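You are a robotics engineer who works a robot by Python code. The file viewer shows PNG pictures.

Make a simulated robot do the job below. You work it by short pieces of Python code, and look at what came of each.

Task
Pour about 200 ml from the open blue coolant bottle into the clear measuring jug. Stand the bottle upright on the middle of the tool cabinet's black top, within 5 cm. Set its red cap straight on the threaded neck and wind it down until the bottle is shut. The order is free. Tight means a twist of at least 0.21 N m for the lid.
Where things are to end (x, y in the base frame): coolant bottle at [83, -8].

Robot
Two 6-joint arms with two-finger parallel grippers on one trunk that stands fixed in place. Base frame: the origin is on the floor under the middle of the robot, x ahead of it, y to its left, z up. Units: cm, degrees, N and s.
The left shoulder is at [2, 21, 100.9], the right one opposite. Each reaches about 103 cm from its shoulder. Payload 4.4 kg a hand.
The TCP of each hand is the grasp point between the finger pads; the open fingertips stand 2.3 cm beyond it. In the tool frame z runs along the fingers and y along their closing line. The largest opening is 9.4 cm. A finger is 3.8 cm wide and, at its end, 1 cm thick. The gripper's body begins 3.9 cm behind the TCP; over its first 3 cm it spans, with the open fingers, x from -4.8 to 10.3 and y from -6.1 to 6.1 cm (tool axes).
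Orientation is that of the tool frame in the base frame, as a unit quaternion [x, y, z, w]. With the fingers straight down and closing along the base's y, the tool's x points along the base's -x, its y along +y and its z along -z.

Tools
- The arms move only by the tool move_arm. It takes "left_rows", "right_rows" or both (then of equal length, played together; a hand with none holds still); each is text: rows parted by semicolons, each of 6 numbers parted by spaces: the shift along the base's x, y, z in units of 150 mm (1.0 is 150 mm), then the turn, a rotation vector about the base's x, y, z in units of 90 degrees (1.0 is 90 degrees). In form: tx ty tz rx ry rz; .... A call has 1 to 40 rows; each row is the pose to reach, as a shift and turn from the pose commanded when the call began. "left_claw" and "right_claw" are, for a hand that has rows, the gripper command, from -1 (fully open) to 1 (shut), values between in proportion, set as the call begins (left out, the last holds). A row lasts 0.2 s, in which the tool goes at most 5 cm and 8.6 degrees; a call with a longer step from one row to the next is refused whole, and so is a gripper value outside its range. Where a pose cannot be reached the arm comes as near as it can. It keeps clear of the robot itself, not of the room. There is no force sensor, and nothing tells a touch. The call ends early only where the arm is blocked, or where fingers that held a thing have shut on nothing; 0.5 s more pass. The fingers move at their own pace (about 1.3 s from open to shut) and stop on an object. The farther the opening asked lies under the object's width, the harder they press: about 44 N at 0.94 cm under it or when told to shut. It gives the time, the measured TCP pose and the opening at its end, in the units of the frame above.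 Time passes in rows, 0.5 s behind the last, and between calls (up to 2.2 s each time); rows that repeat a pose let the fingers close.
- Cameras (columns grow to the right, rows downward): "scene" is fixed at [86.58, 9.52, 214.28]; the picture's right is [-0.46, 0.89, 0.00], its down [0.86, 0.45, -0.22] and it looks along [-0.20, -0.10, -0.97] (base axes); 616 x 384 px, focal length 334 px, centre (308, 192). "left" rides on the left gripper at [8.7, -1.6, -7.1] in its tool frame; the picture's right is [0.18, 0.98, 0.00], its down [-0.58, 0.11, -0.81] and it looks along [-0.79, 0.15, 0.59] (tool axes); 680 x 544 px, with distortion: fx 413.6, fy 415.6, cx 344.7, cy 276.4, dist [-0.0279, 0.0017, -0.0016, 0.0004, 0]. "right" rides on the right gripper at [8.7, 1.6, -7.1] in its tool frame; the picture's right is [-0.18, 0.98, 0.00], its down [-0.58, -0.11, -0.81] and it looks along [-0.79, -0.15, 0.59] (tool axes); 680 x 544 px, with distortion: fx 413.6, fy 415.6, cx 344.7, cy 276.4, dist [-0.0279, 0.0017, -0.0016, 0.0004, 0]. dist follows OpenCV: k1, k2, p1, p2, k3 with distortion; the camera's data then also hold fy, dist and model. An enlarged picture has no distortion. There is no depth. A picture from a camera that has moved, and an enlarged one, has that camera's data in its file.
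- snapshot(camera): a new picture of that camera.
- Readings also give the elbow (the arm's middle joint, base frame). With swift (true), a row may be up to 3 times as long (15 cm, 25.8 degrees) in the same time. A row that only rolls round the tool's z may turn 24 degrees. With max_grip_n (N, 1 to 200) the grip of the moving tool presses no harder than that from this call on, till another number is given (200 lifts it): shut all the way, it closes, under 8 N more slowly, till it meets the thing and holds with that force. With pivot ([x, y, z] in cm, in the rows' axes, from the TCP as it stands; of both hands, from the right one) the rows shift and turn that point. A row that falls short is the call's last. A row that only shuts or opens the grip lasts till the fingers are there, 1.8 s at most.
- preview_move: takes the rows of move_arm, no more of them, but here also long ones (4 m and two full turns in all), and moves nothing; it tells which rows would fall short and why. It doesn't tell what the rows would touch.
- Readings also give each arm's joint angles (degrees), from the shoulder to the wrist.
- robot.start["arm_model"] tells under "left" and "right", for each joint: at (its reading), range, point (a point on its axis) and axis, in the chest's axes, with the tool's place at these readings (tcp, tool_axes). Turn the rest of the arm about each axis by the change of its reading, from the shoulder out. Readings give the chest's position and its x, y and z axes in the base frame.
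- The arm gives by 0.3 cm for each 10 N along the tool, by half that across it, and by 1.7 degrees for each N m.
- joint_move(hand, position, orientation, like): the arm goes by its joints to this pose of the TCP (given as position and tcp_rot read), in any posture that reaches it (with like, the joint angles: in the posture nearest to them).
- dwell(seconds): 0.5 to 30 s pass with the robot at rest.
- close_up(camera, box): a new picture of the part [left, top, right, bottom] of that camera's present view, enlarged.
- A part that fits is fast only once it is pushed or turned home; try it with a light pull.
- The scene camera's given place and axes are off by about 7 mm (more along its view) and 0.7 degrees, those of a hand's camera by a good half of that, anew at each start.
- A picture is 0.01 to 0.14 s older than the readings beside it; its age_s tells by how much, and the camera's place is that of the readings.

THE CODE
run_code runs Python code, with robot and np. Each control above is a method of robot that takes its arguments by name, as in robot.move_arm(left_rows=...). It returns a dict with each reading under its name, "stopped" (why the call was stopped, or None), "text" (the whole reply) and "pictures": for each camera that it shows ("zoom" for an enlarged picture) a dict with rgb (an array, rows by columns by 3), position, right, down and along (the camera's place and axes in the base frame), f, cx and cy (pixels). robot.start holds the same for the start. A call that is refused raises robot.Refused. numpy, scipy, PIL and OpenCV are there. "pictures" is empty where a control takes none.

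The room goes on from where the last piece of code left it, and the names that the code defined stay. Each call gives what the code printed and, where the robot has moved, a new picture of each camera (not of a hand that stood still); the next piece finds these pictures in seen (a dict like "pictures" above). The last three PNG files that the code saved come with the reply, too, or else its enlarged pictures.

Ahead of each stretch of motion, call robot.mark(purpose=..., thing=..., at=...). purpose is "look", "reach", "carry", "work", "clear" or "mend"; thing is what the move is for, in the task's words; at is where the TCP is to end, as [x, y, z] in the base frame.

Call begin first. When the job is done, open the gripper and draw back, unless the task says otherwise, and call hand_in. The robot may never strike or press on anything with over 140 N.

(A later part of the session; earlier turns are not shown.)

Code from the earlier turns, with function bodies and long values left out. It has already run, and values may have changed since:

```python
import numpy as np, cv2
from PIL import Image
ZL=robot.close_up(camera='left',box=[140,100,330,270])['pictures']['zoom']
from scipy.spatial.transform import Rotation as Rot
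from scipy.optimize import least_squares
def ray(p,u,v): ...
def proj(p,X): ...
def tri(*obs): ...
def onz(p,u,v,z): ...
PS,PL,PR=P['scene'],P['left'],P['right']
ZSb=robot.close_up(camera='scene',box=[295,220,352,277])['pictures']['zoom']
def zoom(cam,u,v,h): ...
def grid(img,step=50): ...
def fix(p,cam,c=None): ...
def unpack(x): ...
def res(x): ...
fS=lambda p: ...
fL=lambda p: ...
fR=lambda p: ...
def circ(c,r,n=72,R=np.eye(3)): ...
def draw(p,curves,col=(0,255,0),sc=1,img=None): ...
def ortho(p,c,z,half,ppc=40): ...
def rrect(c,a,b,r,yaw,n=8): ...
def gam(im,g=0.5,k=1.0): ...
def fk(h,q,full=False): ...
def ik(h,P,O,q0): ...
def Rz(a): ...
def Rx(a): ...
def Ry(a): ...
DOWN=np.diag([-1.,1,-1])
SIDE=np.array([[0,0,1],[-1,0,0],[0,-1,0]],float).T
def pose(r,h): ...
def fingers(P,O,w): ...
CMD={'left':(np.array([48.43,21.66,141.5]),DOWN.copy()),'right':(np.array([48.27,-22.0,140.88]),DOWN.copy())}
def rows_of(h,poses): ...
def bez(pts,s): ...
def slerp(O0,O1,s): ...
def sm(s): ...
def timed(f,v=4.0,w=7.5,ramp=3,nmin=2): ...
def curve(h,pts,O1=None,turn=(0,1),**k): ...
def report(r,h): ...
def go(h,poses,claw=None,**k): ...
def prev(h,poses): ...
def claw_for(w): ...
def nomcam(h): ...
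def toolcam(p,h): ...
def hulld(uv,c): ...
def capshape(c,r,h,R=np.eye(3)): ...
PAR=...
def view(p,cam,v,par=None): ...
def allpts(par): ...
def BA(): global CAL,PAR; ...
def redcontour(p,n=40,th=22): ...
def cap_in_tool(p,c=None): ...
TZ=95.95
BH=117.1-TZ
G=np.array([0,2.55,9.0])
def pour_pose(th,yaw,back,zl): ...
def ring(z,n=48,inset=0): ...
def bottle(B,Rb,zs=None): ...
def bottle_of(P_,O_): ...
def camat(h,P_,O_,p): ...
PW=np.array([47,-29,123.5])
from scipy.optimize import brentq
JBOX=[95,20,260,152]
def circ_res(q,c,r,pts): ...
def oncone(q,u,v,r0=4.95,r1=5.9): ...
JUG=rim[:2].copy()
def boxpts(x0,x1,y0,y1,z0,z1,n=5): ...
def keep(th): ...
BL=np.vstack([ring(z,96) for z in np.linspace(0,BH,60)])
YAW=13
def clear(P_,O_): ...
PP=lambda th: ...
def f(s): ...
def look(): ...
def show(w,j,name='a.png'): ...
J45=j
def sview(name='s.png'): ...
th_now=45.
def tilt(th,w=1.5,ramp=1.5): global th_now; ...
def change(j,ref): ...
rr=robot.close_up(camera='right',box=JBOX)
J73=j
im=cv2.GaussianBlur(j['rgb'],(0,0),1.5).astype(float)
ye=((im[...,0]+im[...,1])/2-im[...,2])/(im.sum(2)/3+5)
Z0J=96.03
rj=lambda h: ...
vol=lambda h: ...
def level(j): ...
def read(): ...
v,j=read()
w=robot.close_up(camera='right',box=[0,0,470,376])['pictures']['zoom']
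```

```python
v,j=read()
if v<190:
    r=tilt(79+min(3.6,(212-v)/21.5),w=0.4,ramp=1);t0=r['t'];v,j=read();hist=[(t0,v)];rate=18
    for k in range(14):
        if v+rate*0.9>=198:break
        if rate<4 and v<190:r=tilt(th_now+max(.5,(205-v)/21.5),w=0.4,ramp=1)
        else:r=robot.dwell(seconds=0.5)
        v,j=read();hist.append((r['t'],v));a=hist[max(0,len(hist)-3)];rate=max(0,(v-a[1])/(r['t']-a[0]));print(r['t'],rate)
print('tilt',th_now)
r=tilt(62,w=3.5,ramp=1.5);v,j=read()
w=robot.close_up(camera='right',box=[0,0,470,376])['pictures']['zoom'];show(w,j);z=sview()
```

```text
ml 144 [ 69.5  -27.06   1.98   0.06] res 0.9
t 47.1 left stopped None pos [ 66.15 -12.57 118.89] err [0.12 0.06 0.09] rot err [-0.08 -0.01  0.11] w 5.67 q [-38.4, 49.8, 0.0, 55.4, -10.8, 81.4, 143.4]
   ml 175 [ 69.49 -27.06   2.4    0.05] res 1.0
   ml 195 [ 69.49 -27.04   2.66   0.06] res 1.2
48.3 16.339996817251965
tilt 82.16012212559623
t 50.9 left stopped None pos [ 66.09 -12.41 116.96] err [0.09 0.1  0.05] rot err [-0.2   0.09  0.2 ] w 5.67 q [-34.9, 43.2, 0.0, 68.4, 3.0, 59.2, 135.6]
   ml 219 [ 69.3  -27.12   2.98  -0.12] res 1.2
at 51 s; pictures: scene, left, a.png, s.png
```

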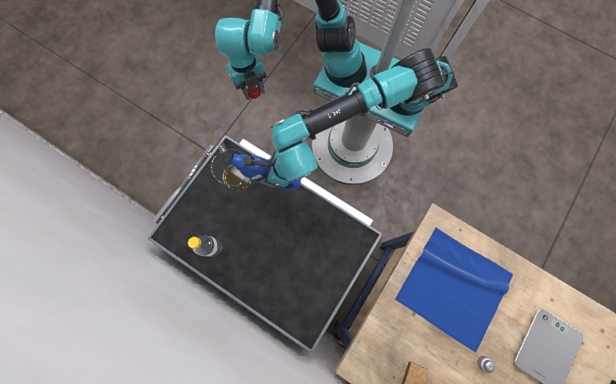

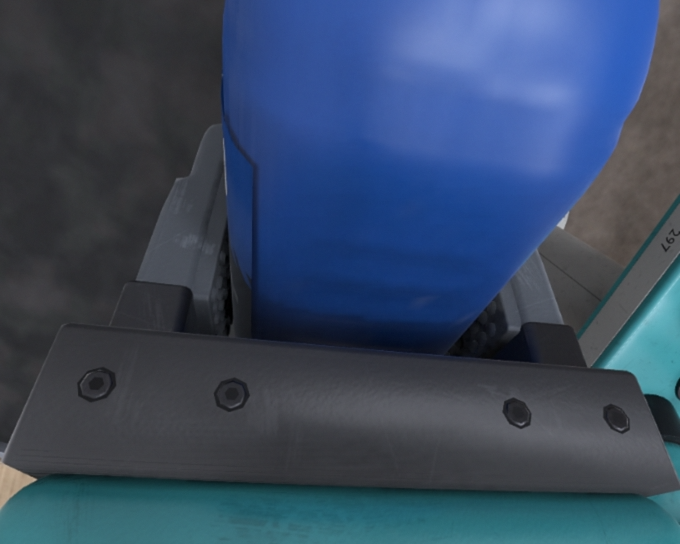

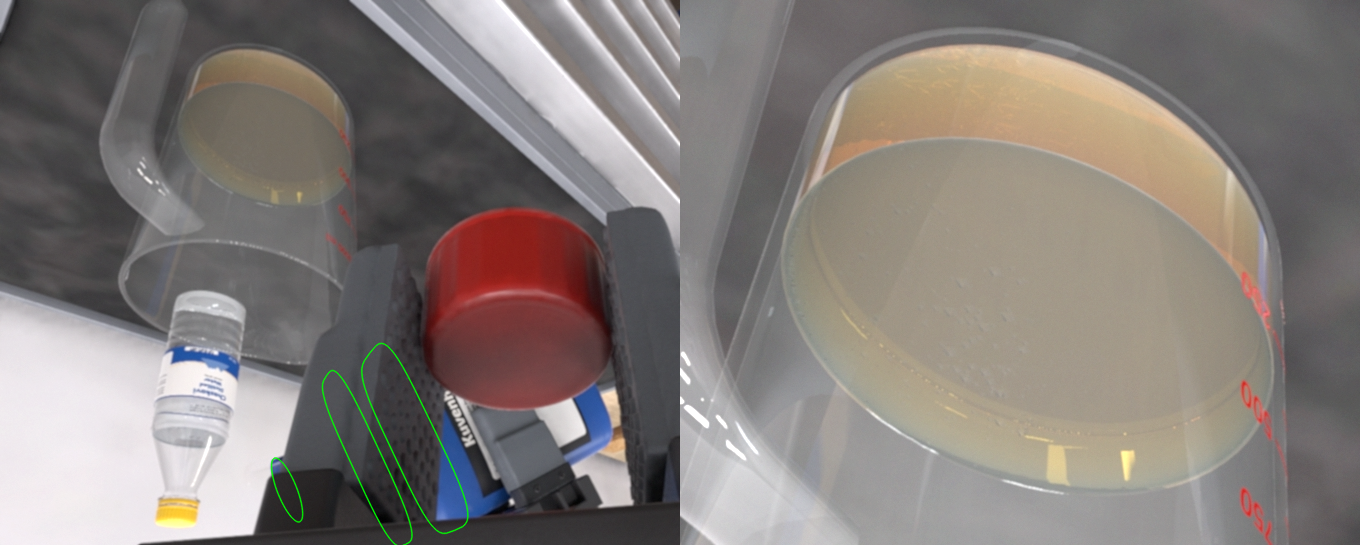

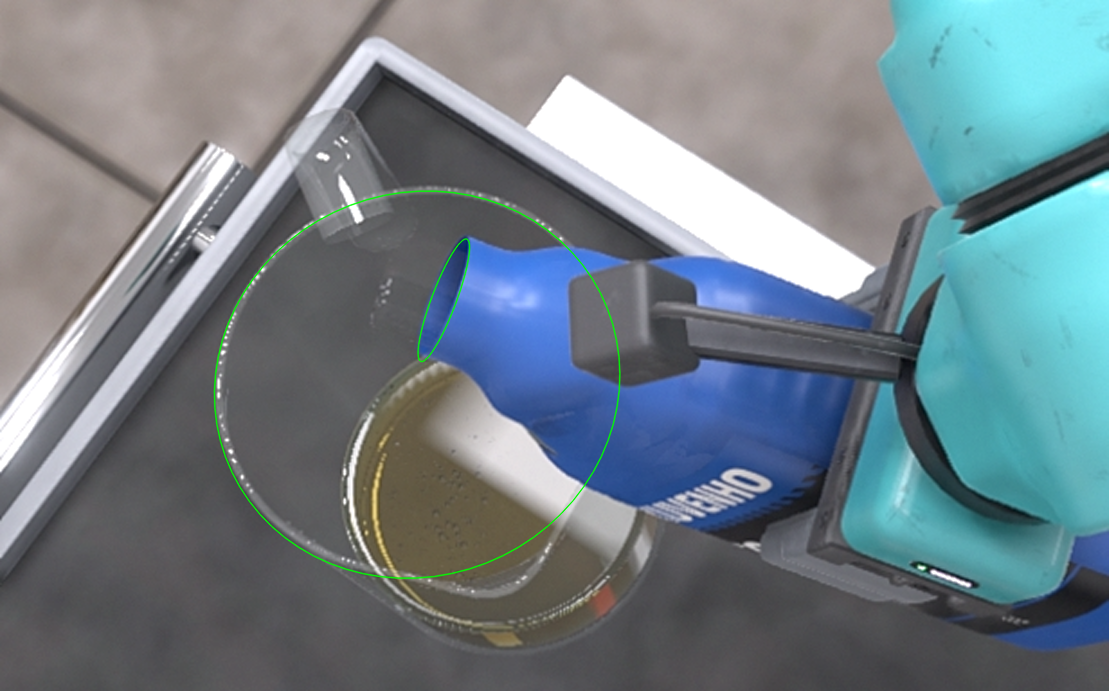

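```python
v,j=read();q=fR(j)
sp=[(102,250),(120,195),(180,152),(270,138),(370,153),(460,192),(540,258),(592,365),(570,432),(500,480),(420,492),(320,478),(230,436),(150,365),(112,300)]
fp=[(165,95),(220,57),(290,45),(400,64),(500,125),(560,190)]
s=least_squares(lambda x:np.r_[circ_res(q,[x[0],x[1],Z0J+x[2]],rj(x[2])+x[3],sp),circ_res(q,[x[0],x[1],Z0J],rj(0)+x[3],fp)]*q['f'],[*JUG,2.8,0]);print(s.x,vol(s.x[2]),s.fun)
zm=robot.close_up(camera='right',box=[165,55,279,146])['pictures']['zoom'];qq=fR(zm);qq['rgb']=gam(qq['rgb'],.9,1.8)
h250=brentq(lambda h:vol(h)-250,0,9);h125=brentq(lambda h:vol(h)-125,0,9);h500=brentq(lambda h:vol(h)-500,0,9)
Image.fromarray(draw(qq,[circ([s.x[0],s.x[1],Z0J+h],rj(h)+s.x[3]+.22) for h in(h125,h250,h500)],sc=1.7)).save('a.png')
BC=np.array([74.5,-8.,TZ]);RbC=Rz(YAW);PC=BC+RbC@G;OC=RbC@SIDE
ql,e=ik('left',PC,OC,[-15,55,0,60,70,55,70]);_,_,pp,ax=fk('left',ql,True);print(ql,e,pp[3:].ravel(),pp[5]-7*ax[5])
for yw in(190,100,0,-100,-140):
    qr,e=ik('right',BC+[0,0,BH+1.5],Rz(yw)@DOWN,[-23,48,0,50,-18,90,24-yw]);_,_,pp,ax=fk('right',qr,True);print(yw,qr,round(e,2),pp[3:].ravel(),pp[5]+7*ax[5])
print(ik('left',np.array([83,-8,TZ])+RbC@G,OC,ql))
```

```text
ml 218 [ 69.31 -27.11   2.96  -0.12] res 1.3
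[ 69.55 -27.07   2.82   0.06] 207.22944139967197 [ 1.53  3.88  1.64 -1.33 -1.68 -1.57 -1.73  2.68  0.9   0.26 -0.04  1.25 -0.88 -3.51 -2.42 -1.88  0.48  0.78  1.64 -2.08 -0.47]
[-8.94 53.62  0.   71.57 85.85 60.64 55.17] 3.3348309240826574e-14 [ 41.63  23.56 125.91  53.54  20.62 123.28  69.95  11.73 104.95  71.52   4.91 104.95] [ 73.84  12.63 110.69]
190 [ -23.56   50.33    0.     45.98  -18.33   91.89 -165.73] 0.0 [ 37.43 -15.55 131.18  48.65 -11.9  135.47  74.5   -8.   136.3   74.5   -8.   129.3 ] [ 71.62  -1.62 136.3 ]
100 [-23.56  50.34   0.    45.97 -18.33  91.89 -75.73] 0.0 [ 37.43 -15.55 131.18  48.65 -11.9  135.47  74.5   -8.   136.3   74.5   -8.   129.3 ] [ 71.62  -1.62 136.3 ]
0 [-23.55  50.33   0.    45.98 -18.33  91.89  24.27] 0.0 [ 37.43 -15.55 131.18  48.65 -11.91 135.47  74.5   -8.   136.3   74.5   -8.   129.3 ] [ 71.62  -1.62 136.3 ]
-100 [-23.56  50.33   0.    45.98 -18.33  91.89 124.27] 0.0 [ 37.43 -15.55 131.19  48.65 -11.91 135.48  74.5   -8.   136.3   74.5   -8.   129.3 ] [ 71.62  -1.62 136.3 ]
-140 [-23.56  50.33   0.    45.98 -18.33  91.89 164.27] 0.0 [ 37.43 -15.55 131.19  48.65 -11.91 135.47  74.5   -8.   136.3   74.5   -8.   129.3 ] [ 71.62  -1.62 136.3 ]
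(array([-8.62, 63.66,  0.  , 48.17, 78.55, 62.75, 70.17]), np.float64(3.045243268874373e-14))
at 51 s; pictures: a.png
```

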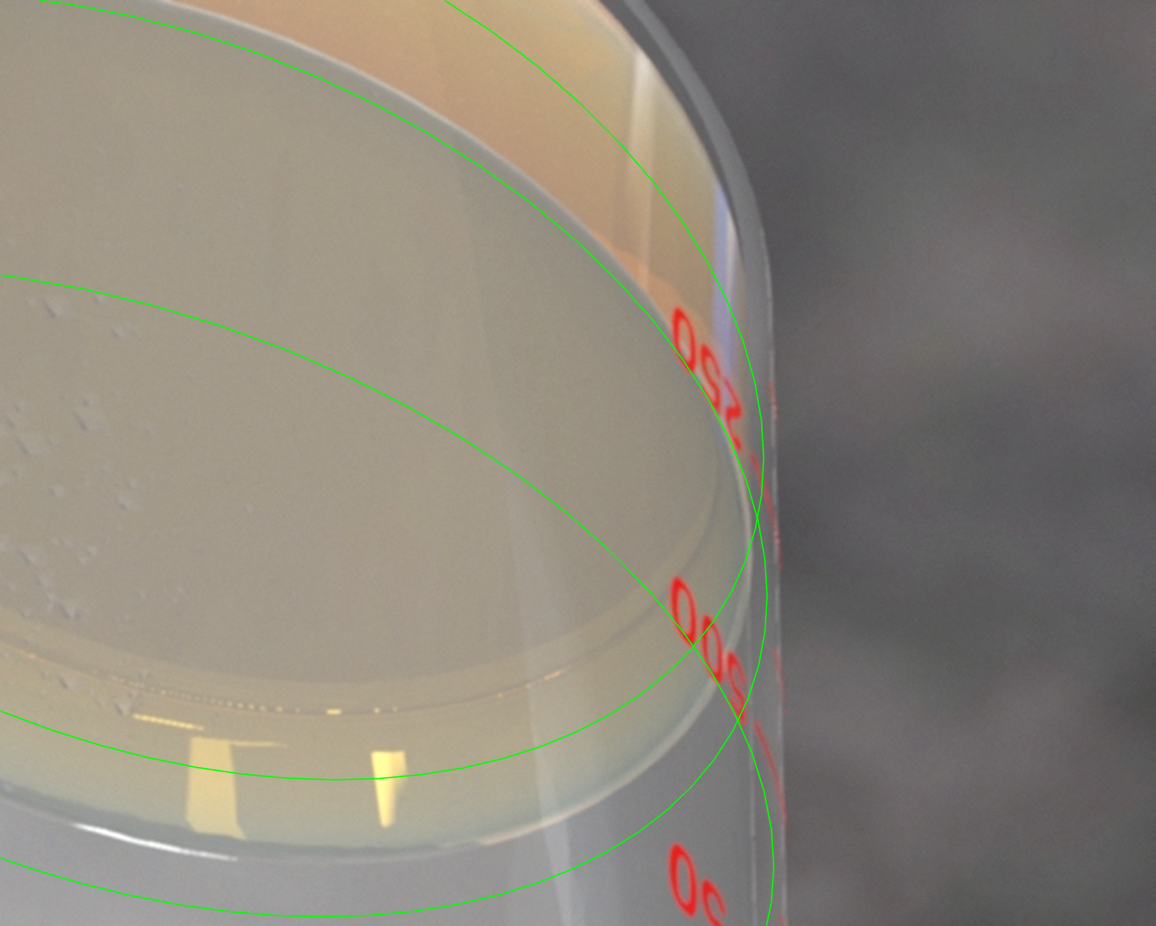

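```python
Pa,Oa=CMD['left'];PCd=PC-[0,0,.05]
def f(s):
    return bez([Pa,Pa+[0.5,3,0.5],PCd+[-1,0,9],PCd],s),Rz(YAW)@Rx(62*(1-np.clip(s/.88,0,1))**1.25)@SIDE
ps=timed(f,v=1.8,w=4.5,ramp=4)
c1=np.array([clear(*p) for p in ps]);c2=np.array([(BL@bottle_of(*p)[1].T+bottle_of(*p)[0])[:,2].min() for p in ps]);print(c1,c2)
pv=prev('left',ps)
if 'every row' in pv['text'] and c1.min()>1.2 and c2.min()>95.85:
    robot.mark(purpose='carry',thing='blue coolant bottle',at=list(np.round(PCd,1)))
    r=go('left',ps)
    uv=proj(fS(PS),BC+[0,0,BH])[0];Zn=zoom('scene',uv[0]+8,uv[1]+4,32)
    Image.fromarray(draw(fS(Zn),[circ(BC+[0,0,BH],1.75)],sc=1.8)).save('a.png')
```

```text
[1.52 1.75 2.12 2.6  3.1  3.54 3.93 4.29 4.63 4.96 5.3  5.64 5.98 6.34 6.74 7.12 7.32 7.4  7.46 7.48] [105.62 105.55 105.44 105.25 105.   104.75 104.5  104.23 103.93 103.6  103.21 102.76 102.19 101.48 100.51  99.3   97.88  96.78  96.12  95.9 ]
20 every row is in reach
t 55.5 left stopped None pos [ 73.91  -5.42 104.91] err [-0.02  0.1   0.01] rot err [0.16 0.08 0.15] w 5.67 q [-8.9, 53.6, 0.0, 71.7, 85.8, 60.4, 55.1]
at 55 s; pictures: scene, left, a.png
```

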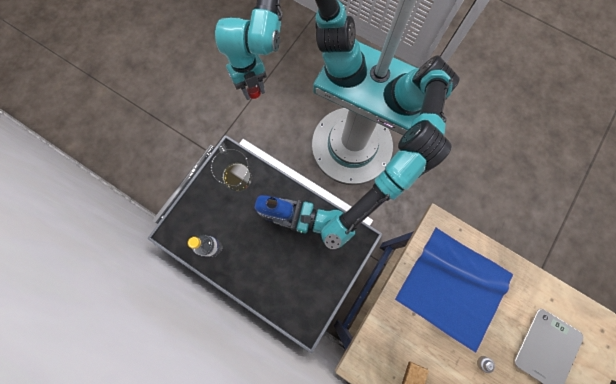

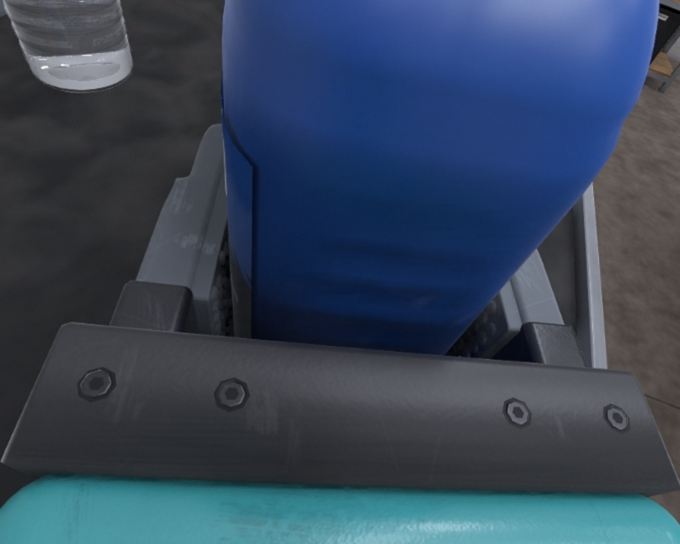

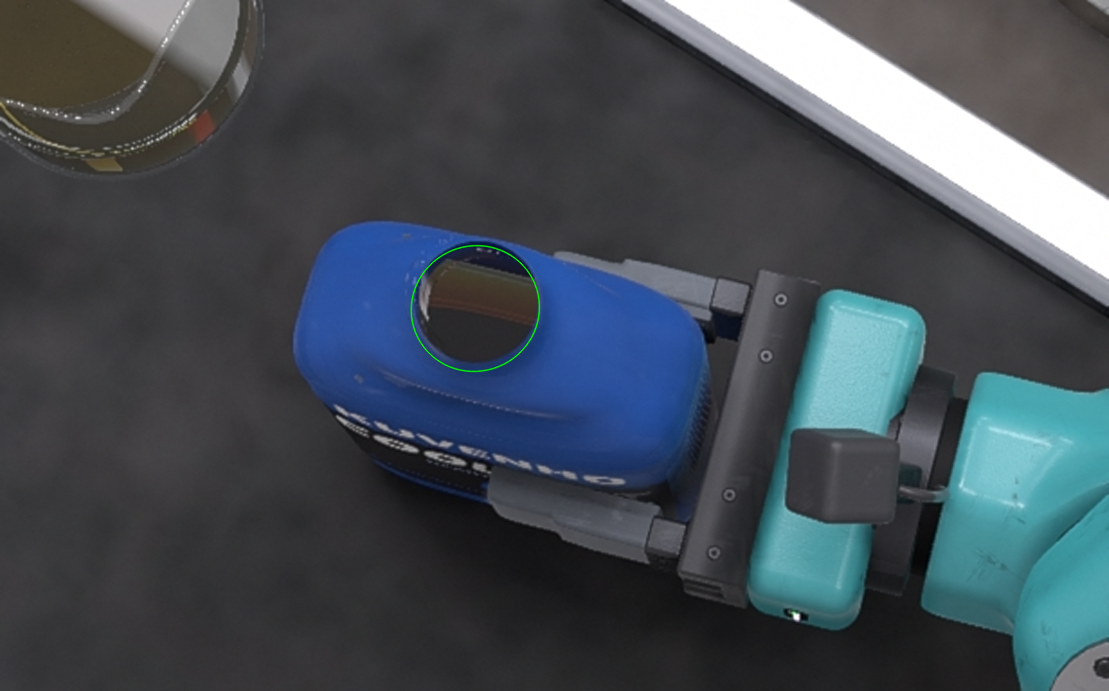

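```python
N=onz(fS(Zn),478/1.8,304.5/1.8,117.1);print(N)
Y0=189.
Ph=np.r_[N[:2],124.8]
def f(s):return bez([PW,[62,-18,127.5],Ph+[0,0,3],Ph],s),Rz(53+(Y0-53)*np.clip(s/.92,0,1))@Ry(-13.5*(1-np.clip(s/.92,0,1)))@DOWN
ps=timed(f,v=3.5,w=8.2,ramp=3)
pv=prev('right',ps)
if 'every row' in pv['text']:
    robot.mark(purpose='carry',thing='red cap',at=[round(N[0],1),round(N[1],1),118.4])
    r=go('right',ps);print(r['text'])
    Zn1=zoom('right',355,158,140)
    Image.fromarray(draw(fR(Zn1),[circ(N,1.75)],sc=1.8)).save('a.png')
    Zn2=zoom('right',355,100,70)
    Image.fromarray(gam(Zn2['rgb'],.8,1.6)).save('b.png')
```

```text
[ 74.38  -7.97 117.1 ]
20 every row is in reach
t 59.7 right stopped None pos [ 74.42  -7.98 124.83] err [ 0.04 -0.01  0.03] rot err [-0.11 -0.12 -0.17] w 3.85 q [-25.1, 56.4, 0.0, 24.4, -19.1, 107.0, -168.1]
t: 59.7
left_position: [73.91, -5.44, 104.91]
left_tcp_rot: [0.555, -0.44, 0.553, 0.438]
left_gripper_width: 5.67
left_joint angles: [-8.9, 53.6, 0.0, 71.7, 85.8, 60.4, 55.1]
left_elbow: [41.62, 23.71, 125.93]
right_position: [74.42, -7.98, 124.83]
right_tcp_rot: [0.997, 0.077, 0.001, 0.001]
right_gripper_width: 3.85
right_joint angles: [-25.1, 56.4, 0.0, 24.4, -19.1, 107.0, -168.1]
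right_elbow: [39.36, -12.25, 127.84]
right joints allow a turn about the tool's z of: [340.0, 0.0]
chest position: [0.05, 0.07, 100.82]
chest axes: [[1.0, 0.0, -0.0001], [0.0, 1.0, 0.0], [0.0001, 0.0, 1.0]]
at 60 s; pictures: scene, right, a.png, b.png
```

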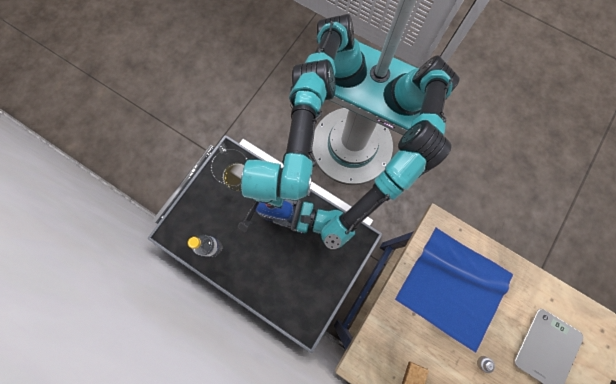

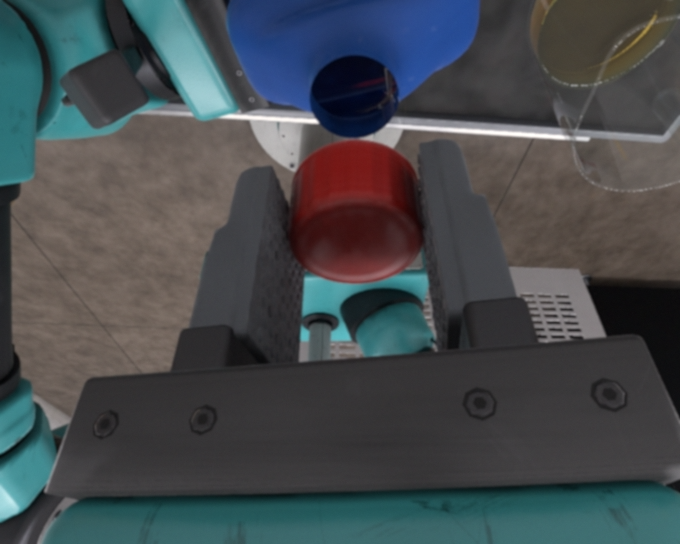

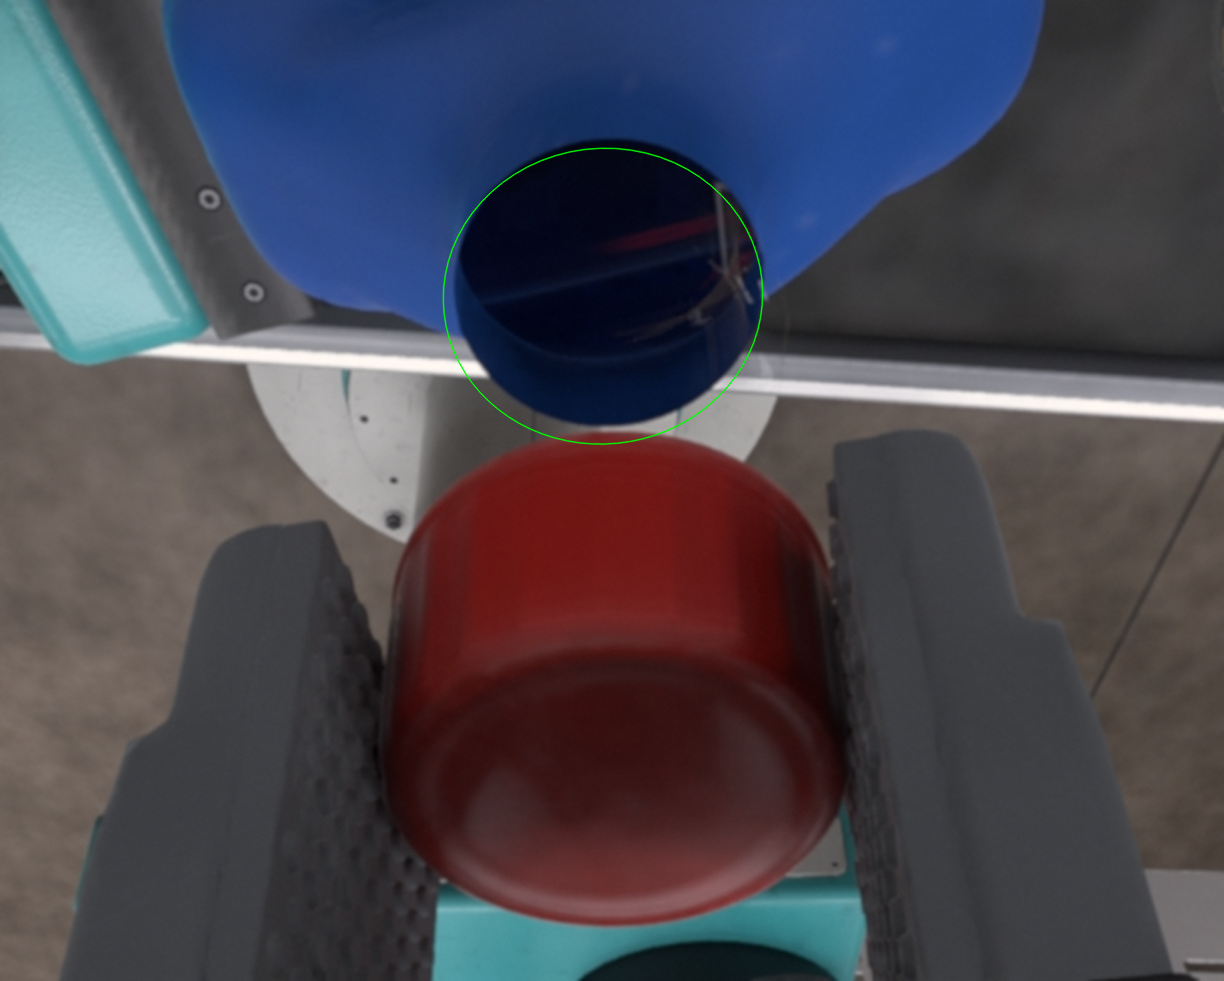

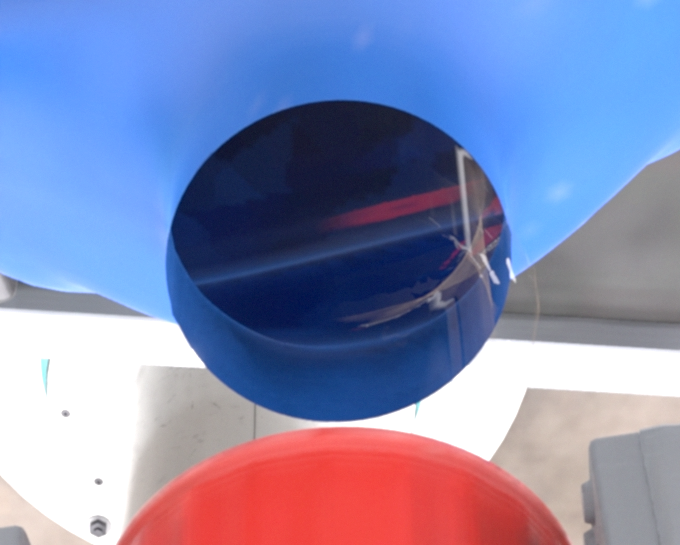

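```python
npts=[(340,100),(260,120),(200,170),(167,255),(180,328),(230,390),(335,420),(420,401),(480,350),(511,250),(490,180),(420,118)]
qt=fR(toolcam(Zn2,'right'))
def edgefit(q,c,r,rng=6):
    im=cv2.GaussianBlur(q['rgb'],(0,0),1).astype(np.float32);uv=proj(q,circ(c,r,48))[:-1];c0=uv.mean(0);out=[]
    for p in uv:
        n=(p-c0)/np.linalg.norm(p-c0);t=np.arange(-rng,rng,.25);pp=(p+t[:,None]*n-.5).astype(np.float32)
        g=cv2.remap(im,pp[None,:,0],pp[None,:,1],cv2.INTER_CUBIC)[0];d=np.linalg.norm(np.gradient(g,axis=0),axis=1);out.append(p+t[d.argmax()]*n)
    return np.array(out)
for nm,q in(('scene',fS(ZSb)),('left',view(ZL,'left','L0'))):
    e=edgefit(q,PAR['neck'],1.72,4)
    s=least_squares(lambda x:circ_res(q,[x[0],x[1],117.1],x[2],e)*q['f'],[*PAR['neck'][:2],1.7],loss='soft_l1',f_scale=.3);print(nm,s.x[:2],round(s.x[2],3))
for rn in(1.69,1.71,1.73,1.75):
    s=least_squares(lambda x:circ_res(qt,x,rn,npts)*qt['f'],[0,0,7.7]);print(rn,s.x,CMD['right'][0]+CMD['right'][1]@s.x,abs(s.fun).max())
Zc5=zoom('right',350,225,105)
cp=np.array([(615,432),(500,459),(420,527),(392,610),(385,760),(420,855),(510,910),(610,926),(730,904),(815,840),(846,750),(836,600),(800,520),(720,455)])/1.8
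print(cap_in_tool(Zn1,cp))
Zk2=zoom('right',625,110,45);print(proj(fR(Zk2),allpts(PAR)['NR']))
```

```text
scene [78.67 11.52] 1.691
left [78.76 11.49] 1.696
1.69 [0.1  0.08 7.68] [ 74.49  -8.03 117.12] 1.9059160500254677
1.71 [-0.01  0.06  7.85] [ 74.38  -8.03 116.95] 1.9059159755161093
1.73 [-0.11  0.05  8.02] [ 74.28  -8.03 116.78] 1.905916021660687
1.75 [-0.21  0.03  8.19] [ 74.17  -8.03 116.61] 1.9059161061474015
(array([-0.07, -0.  ,  0.62]), np.float64(4.292062054366852))
[[574.73 423.8 ]]
at 60 s; pictures: 103_zoom.png, 104_zoom.png
```

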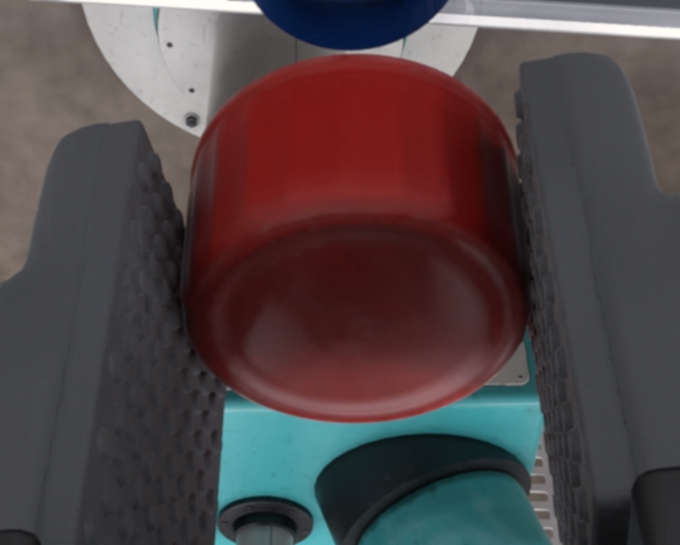

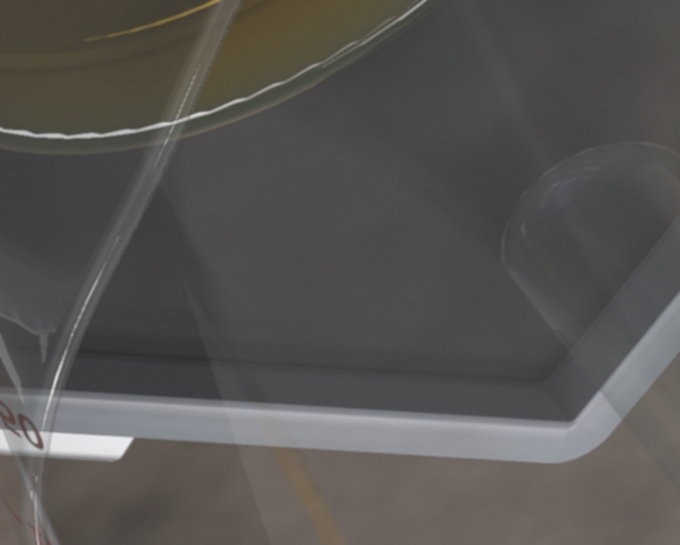

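```python
N=np.array([74.46,-8.03,117.08]);CO=np.array([-.04,0,0])
def cap_pose(yaw,z):
    O_=Rz(yaw)@DOWN;return np.r_[N[:2],z]-O_@CO,O_
def state(r):
    P_,O_=pose(r,'right');Pk,Ok=fk('right',r['right_joint angles']);c=robot.snapshot(camera='right')['pictures']['right']
    Pc=c['position']-O_@nomcam('right')['position'];C=CMD['right'][0]
    print('   err read',P_-C,'fk',Pk-C,'cam',Pc-C,'| fk rot',np.degrees(Rot.from_matrix(Ok@CMD['right'][1].T).as_rotvec()));report(r,'left');return c
state(r)
robot.mark(purpose='carry',thing='red cap',at=[74.5,-8.0,118.4])
zs=[124.4,123.4,122.2,121.2,120.5,120.1,119.8,119.5,119.2]
r=go('right',[cap_pose(Y0,z) for z in zs]);c=state(r)
Zn3=zoom('right',355,158,140)
Image.fromarray(np.hstack([gam(Zn1['rgb'],.8,1.3),gam(Zn3['rgb'],.8,1.3)])).save('a.png')
```

```text
err read [ 0.04 -0.01  0.03] fk [0.04 0.05 0.03] cam [-0.   -0.02 -0.15] | fk rot [-0.1  -0.13 -0.2 ]
t 59.7 left stopped None pos [ 73.91  -5.44 104.91] err [-0.02  0.08  0.01] rot err [0.23 0.03 0.21] w 5.67 q [-8.9, 53.6, 0.0, 71.7, 85.8, 60.4, 55.1]
t 61.9 right stopped None pos [ 74.43  -8.13 119.55] err [-0.07 -0.11  0.35] rot err [ 0.02 -0.23 -0.28] w 3.85 q [-23.8, 50.6, 0.0, 44.2, -18.4, 93.2, -164.7]
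   err read [-0.07 -0.11  0.35] fk [0.01 0.06 0.28] cam [-0.02  0.02  0.42] | fk rot [ 0.   -0.22 -0.28]
t 61.9 left stopped None pos [ 73.88  -5.44 104.92] err [-0.05  0.08  0.02] rot err [ 0.18 -0.04  0.26] w 5.66 q [-8.9, 53.6, 0.0, 71.7, 85.8, 60.4, 55.0]
at 62 s; pictures: scene, right, left, a.png
```

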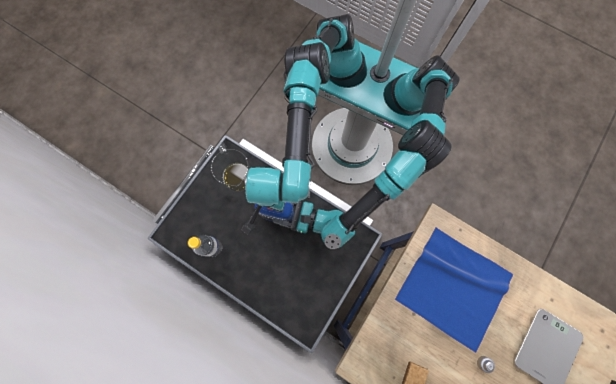

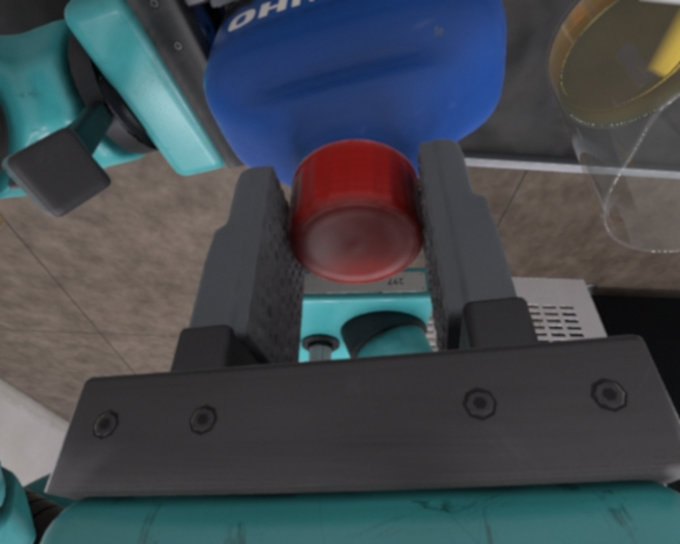

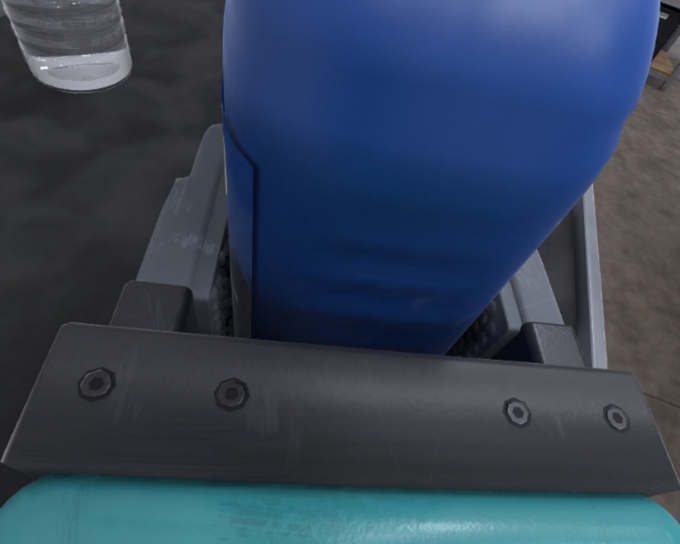

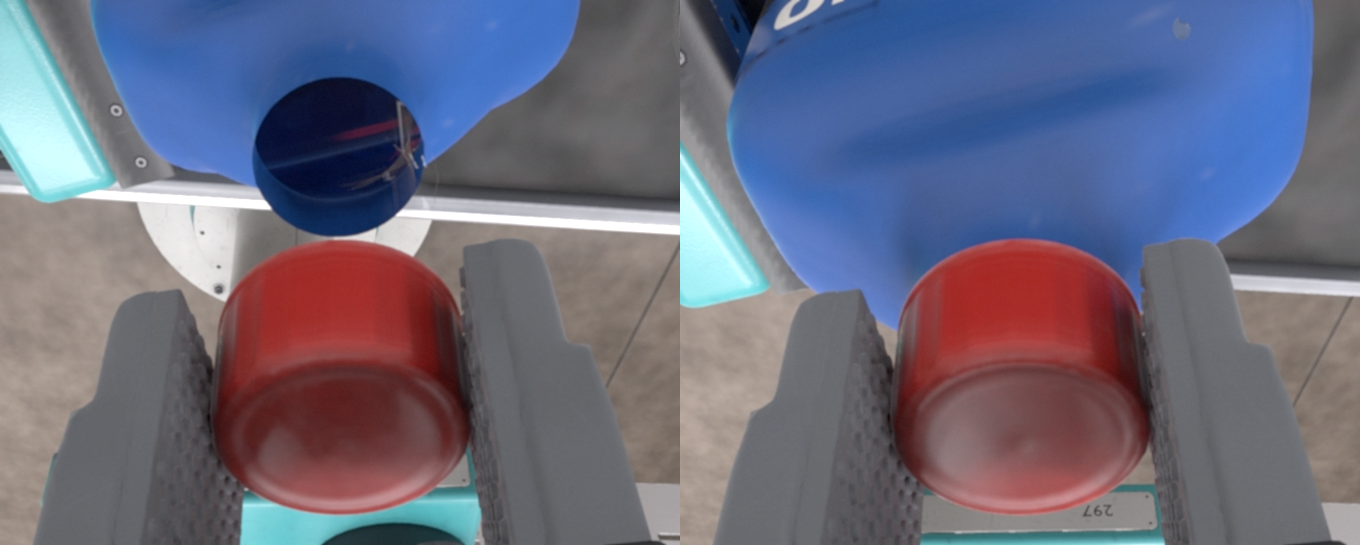

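```python
yaw_now=Y0;z_now=119.2
def wind(d,z1,w=14,**k):
    global yaw_now,z_now
    y0,z0=yaw_now,z_now
    ps=timed(lambda s:cap_pose(y0-d*s,z0+(z1-z0)*s),v=.5,w=w,ramp=1.5)
    r=go('right',ps,**k);yaw_now=y0-d;z_now=z1;return r
robot.mark(purpose='work',thing='red cap',at=[74.5,-8.0,119.0])
r=wind(120,119.15,w=8.3,max_grip_n=20);c=state(r)
Zn4=zoom('right',355,158,140)
Image.fromarray(np.hstack([gam(Zn3['rgb'],.8,1.3),gam(Zn4['rgb'],.8,1.3)])).save('a.png')
```

```text
t 65.6 right stopped None pos [ 74.36  -8.15 119.37] err [-0.09 -0.08  0.22] rot err [-0.12 -0.22  0.22] w 3.85 q [-23.8, 50.4, 0.0, 44.7, -18.5, 92.8, -45.1]
   err read [-0.09 -0.08  0.22] fk [0.04 0.08 0.28] cam [-0.14 -0.12  0.23] | fk rot [-0.04 -0.37  0.21]
t 65.6 left stopped None pos [ 73.9   -5.43 104.91] err [-0.03  0.09  0.01] rot err [0.28 0.09 0.03] w 5.66 q [-8.9, 53.6, 0.0, 71.6, 85.7, 60.5, 55.2]
at 66 s; pictures: scene, right, left, a.png
```

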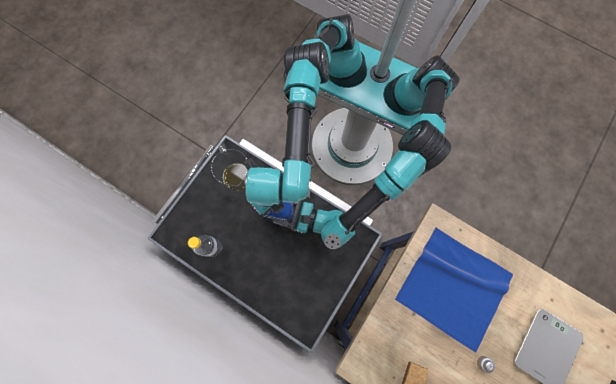

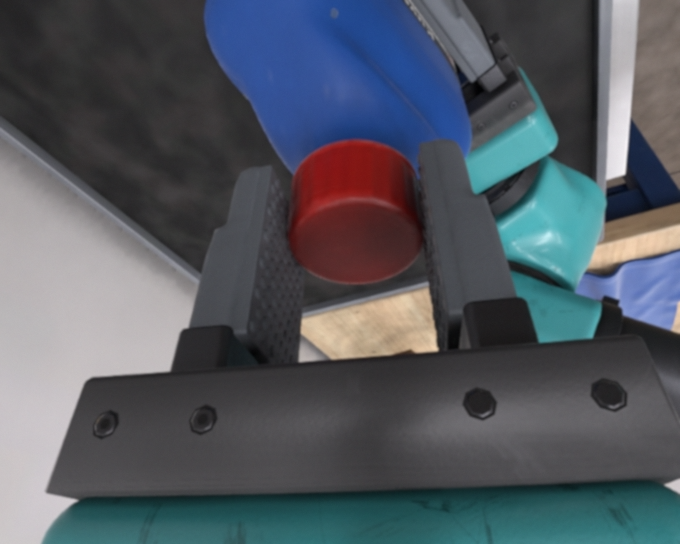

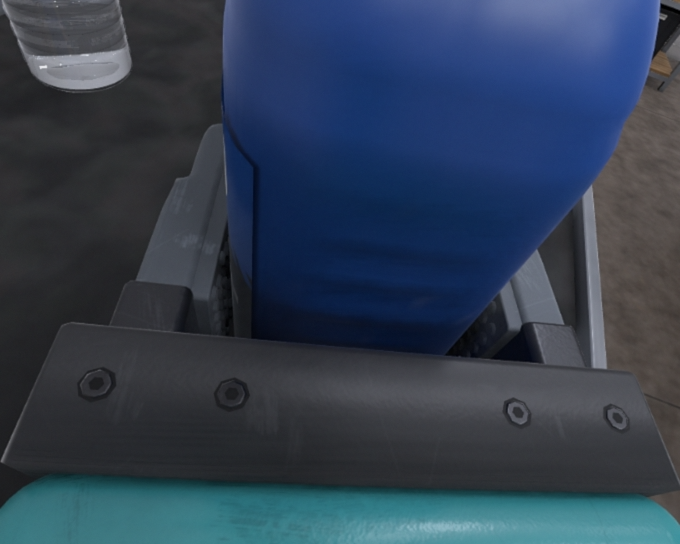

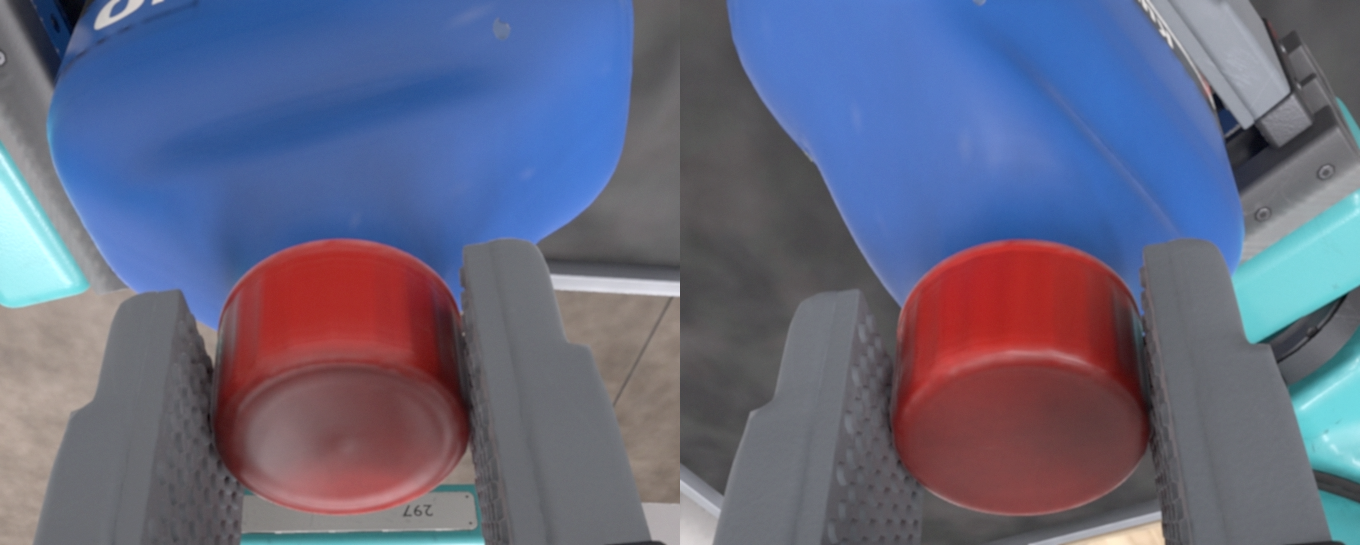

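```python
r=wind(130,119.05,w=8.3);c=state(r)
Zn5=zoom('right',355,158,140)
lag=np.degrees(Rot.from_matrix(pose(r,'right')[1]@CMD['right'][1].T).as_rotvec())[2]
ims=[gam(Zn5['rgb'],.8,1.3)]
if r['stopped'] is None and lag<0.6:
    r=wind(82,119.0,w=6);c=state(r);Zn6=zoom('right',355,158,140);ims.append(gam(Zn6['rgb'],.8,1.3))
Image.fromarray(np.hstack(ims)).save('a.png')
```

```text
t 69.3 right stopped None pos [ 74.32  -7.91 119.36] err [-0.12  0.09  0.31] rot err [-0.1   0.06  0.43] w 3.85 q [-23.8, 50.5, 0.0, 44.8, -18.4, 93.0, 84.8]
   err read [-0.12  0.09  0.31] fk [-0.02  0.07  0.19] cam [-0.1  -0.04  0.16] | fk rot [-0.12  0.03  0.38]
t 69.3 left stopped None pos [ 73.89  -5.44 104.92] err [-0.04  0.08  0.02] rot err [ 0.18 -0.04  0.03] w 5.66 q [-8.9, 53.6, 0.0, 71.6, 85.6, 60.6, 55.2]
t 72.7 right stopped None pos [ 74.44  -8.03 119.25] err [-0.05 -0.02  0.25] rot err [-0.07 -0.15  1.43] w 3.87 q [-23.8, 50.6, 0.0, 44.7, -18.4, 92.8, 165.8]
   err read [-0.05 -0.02  0.25] fk [0.02 0.15 0.18] cam [-0.05 -0.07  0.21] | fk rot [-0.04 -0.15  1.38]
t 72.7 left stopped None pos [ 73.77  -5.62 105.  ] err [-0.16 -0.1   0.1 ] rot err [ 0.41 -0.01 -1.23] w 5.66 q [-9.0, 53.9, 0.0, 70.8, 84.5, 61.4, 56.1]
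at 73 s; pictures: scene, right, left, a.png
```

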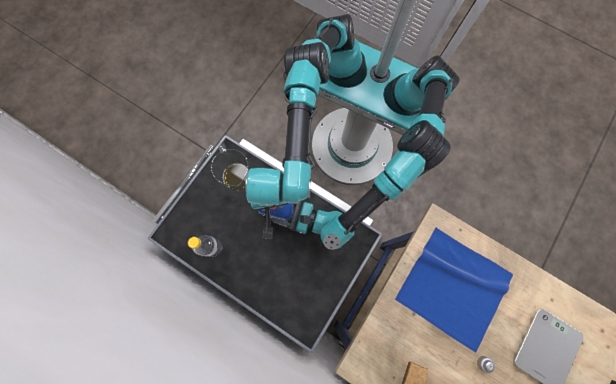

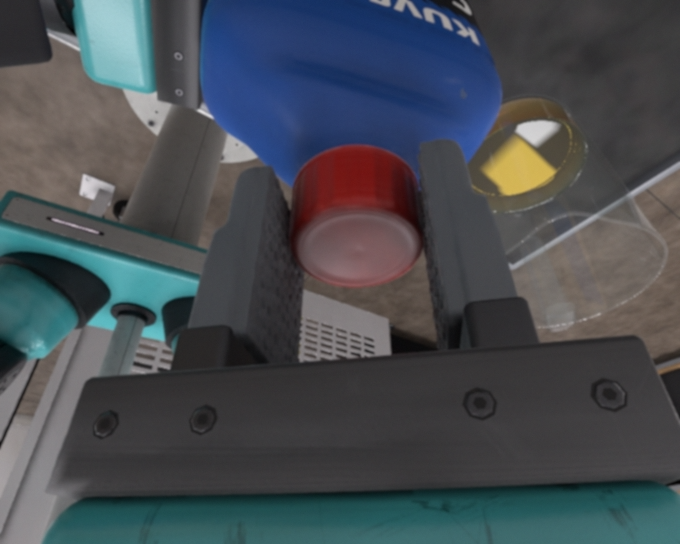

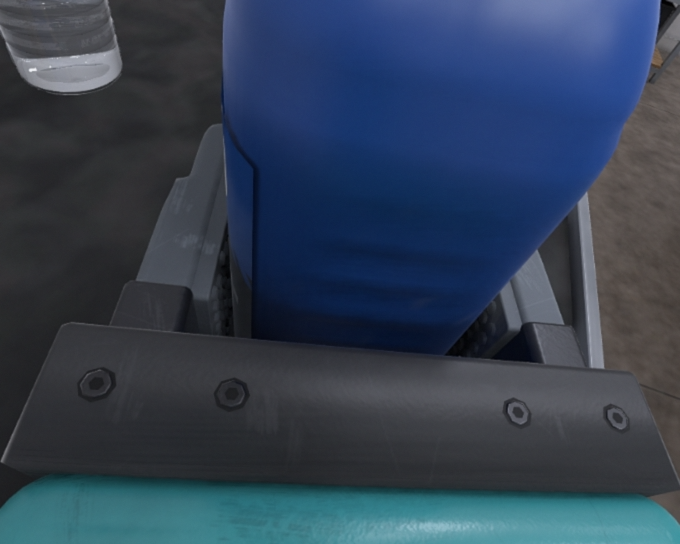

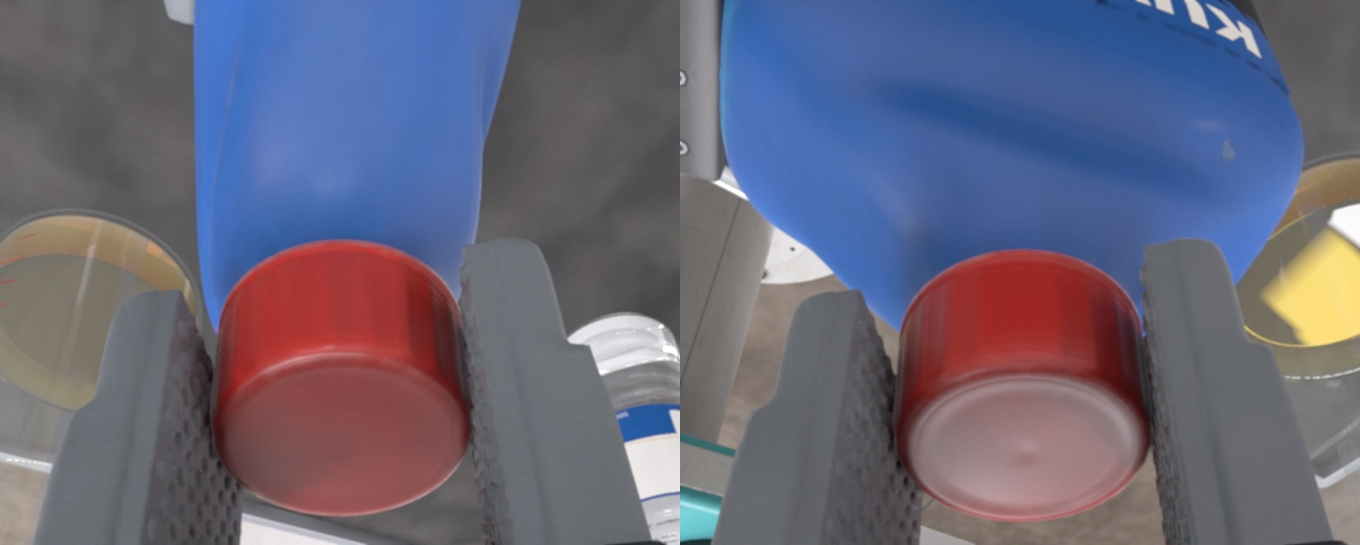

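```python
robot.mark(purpose='work',thing='red cap',at=[74.5,-8.0,119.6])
r=go('right',[cap_pose(yaw_now+d,z) for d,z in((.5,119.2),(1,119.45),(1.2,119.65))]);yaw_now+=1.2;c=state(r)
Zn7=zoom('right',355,158,140)
Image.fromarray(np.hstack([gam(Zn6['rgb'],.8,1.3),gam(Zn7['rgb'],.8,1.3)])).save('a.png')
```

```text
t 73.5 right stopped None pos [ 74.41  -7.95 119.35] err [-0.08  0.06 -0.3 ] rot err [ 0.08 -0.22  0.59] w 3.85 q [-23.8, 50.6, 0.0, 44.5, -18.4, 92.8, 165.3]
   err read [-0.08  0.06 -0.3 ] fk [ 0.07  0.12 -0.35] cam [ 0.09 -0.05 -0.43] | fk rot [ 0.05 -0.33  0.62]
t 73.5 left stopped None pos [ 74.    -5.65 105.05] err [ 0.07 -0.13  0.15] rot err [ 0.42 -0.13 -0.53] w 5.66 q [-9.0, 53.6, 0.0, 71.2, 85.0, 60.8, 55.7]
at 74 s; pictures: scene, left, a.png
```

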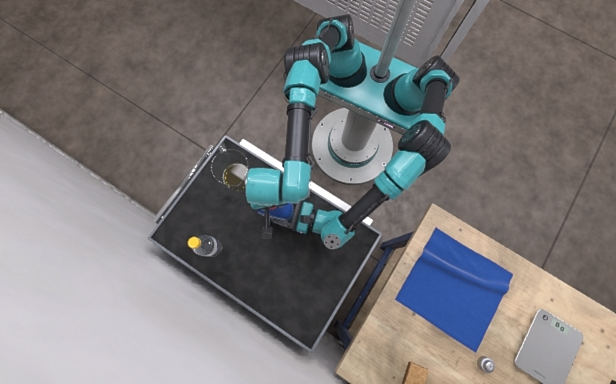

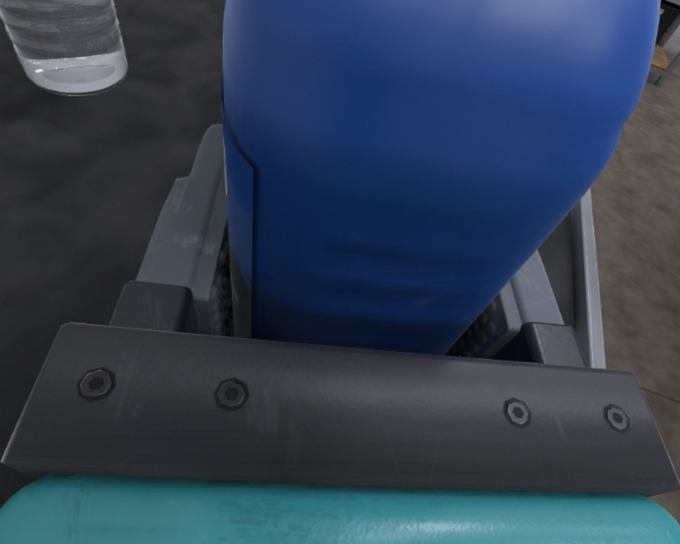

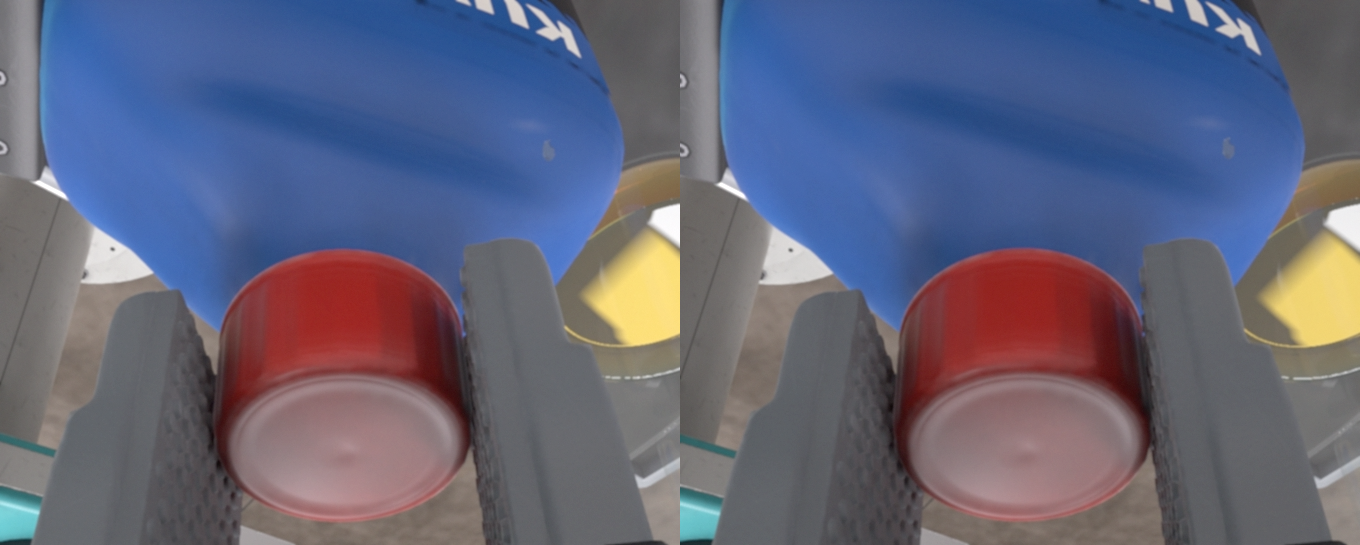

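```python
PE=np.array([55,-21,130.])
robot.mark(purpose='clear',thing='red cap',at=list(PE))
r=go('right',[CMD['right']],claw=-1)
Pa=CMD['right'][0].copy();ya=yaw_now
def f(s):
    k=np.clip((s-.2)/.8,0,1);return bez([Pa,Pa+[0,0,8],[66,-13,129],PE],s),Rz(ya+(22-ya)*k**1.3)@Ry(-10*k**3)@DOWN
ps=timed(f,v=3,w=8.3,ramp=2.5);pv=prev('right',ps)
if 'every row' in pv['text'] and r['right_gripper_width']>6:
    r=go('right',ps);report(r,'left')
    c=robot.snapshot(camera='right')['pictures']['right'];uv=proj(fR(c),N)[0];Zv=zoom('right',uv[0],uv[1],48)
    Zn_=zoom('scene',280,206,32)
    Image.fromarray(np.hstack([gam(Zv['rgb'],.8,1.2)[::-1,::-1],cv2.resize(Zn_['rgb'],(874,Zv['rgb'].shape[0]))])).save('a.png')
```

```text
t 74.7 right stopped None pos [ 74.52  -7.98 119.63] err [ 0.03  0.03 -0.02] rot err [-0.07 -0.15 -0.17] w 9.39 q [-23.8, 50.9, 0.0, 43.4, -18.5, 93.8, 165.9]
24 every row is in reach
t 80.0 right stopped None pos [ 54.85 -20.96 129.98] err [-0.15  0.04 -0.02] rot err [ 0.03 -0.04  0.22] w 9.39 q [-23.9, 12.7, 0.0, 87.9, -18.8, 77.9, 3.8]
t 80.0 left stopped None pos [ 73.88  -5.5  104.91] err [-0.05  0.02  0.01] rot err [0.39 0.1  0.28] w 5.66 q [-8.9, 53.5, 0.0, 71.7, 85.6, 60.3, 55.3]
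at 80 s; pictures: scene, right, left, a.png
```

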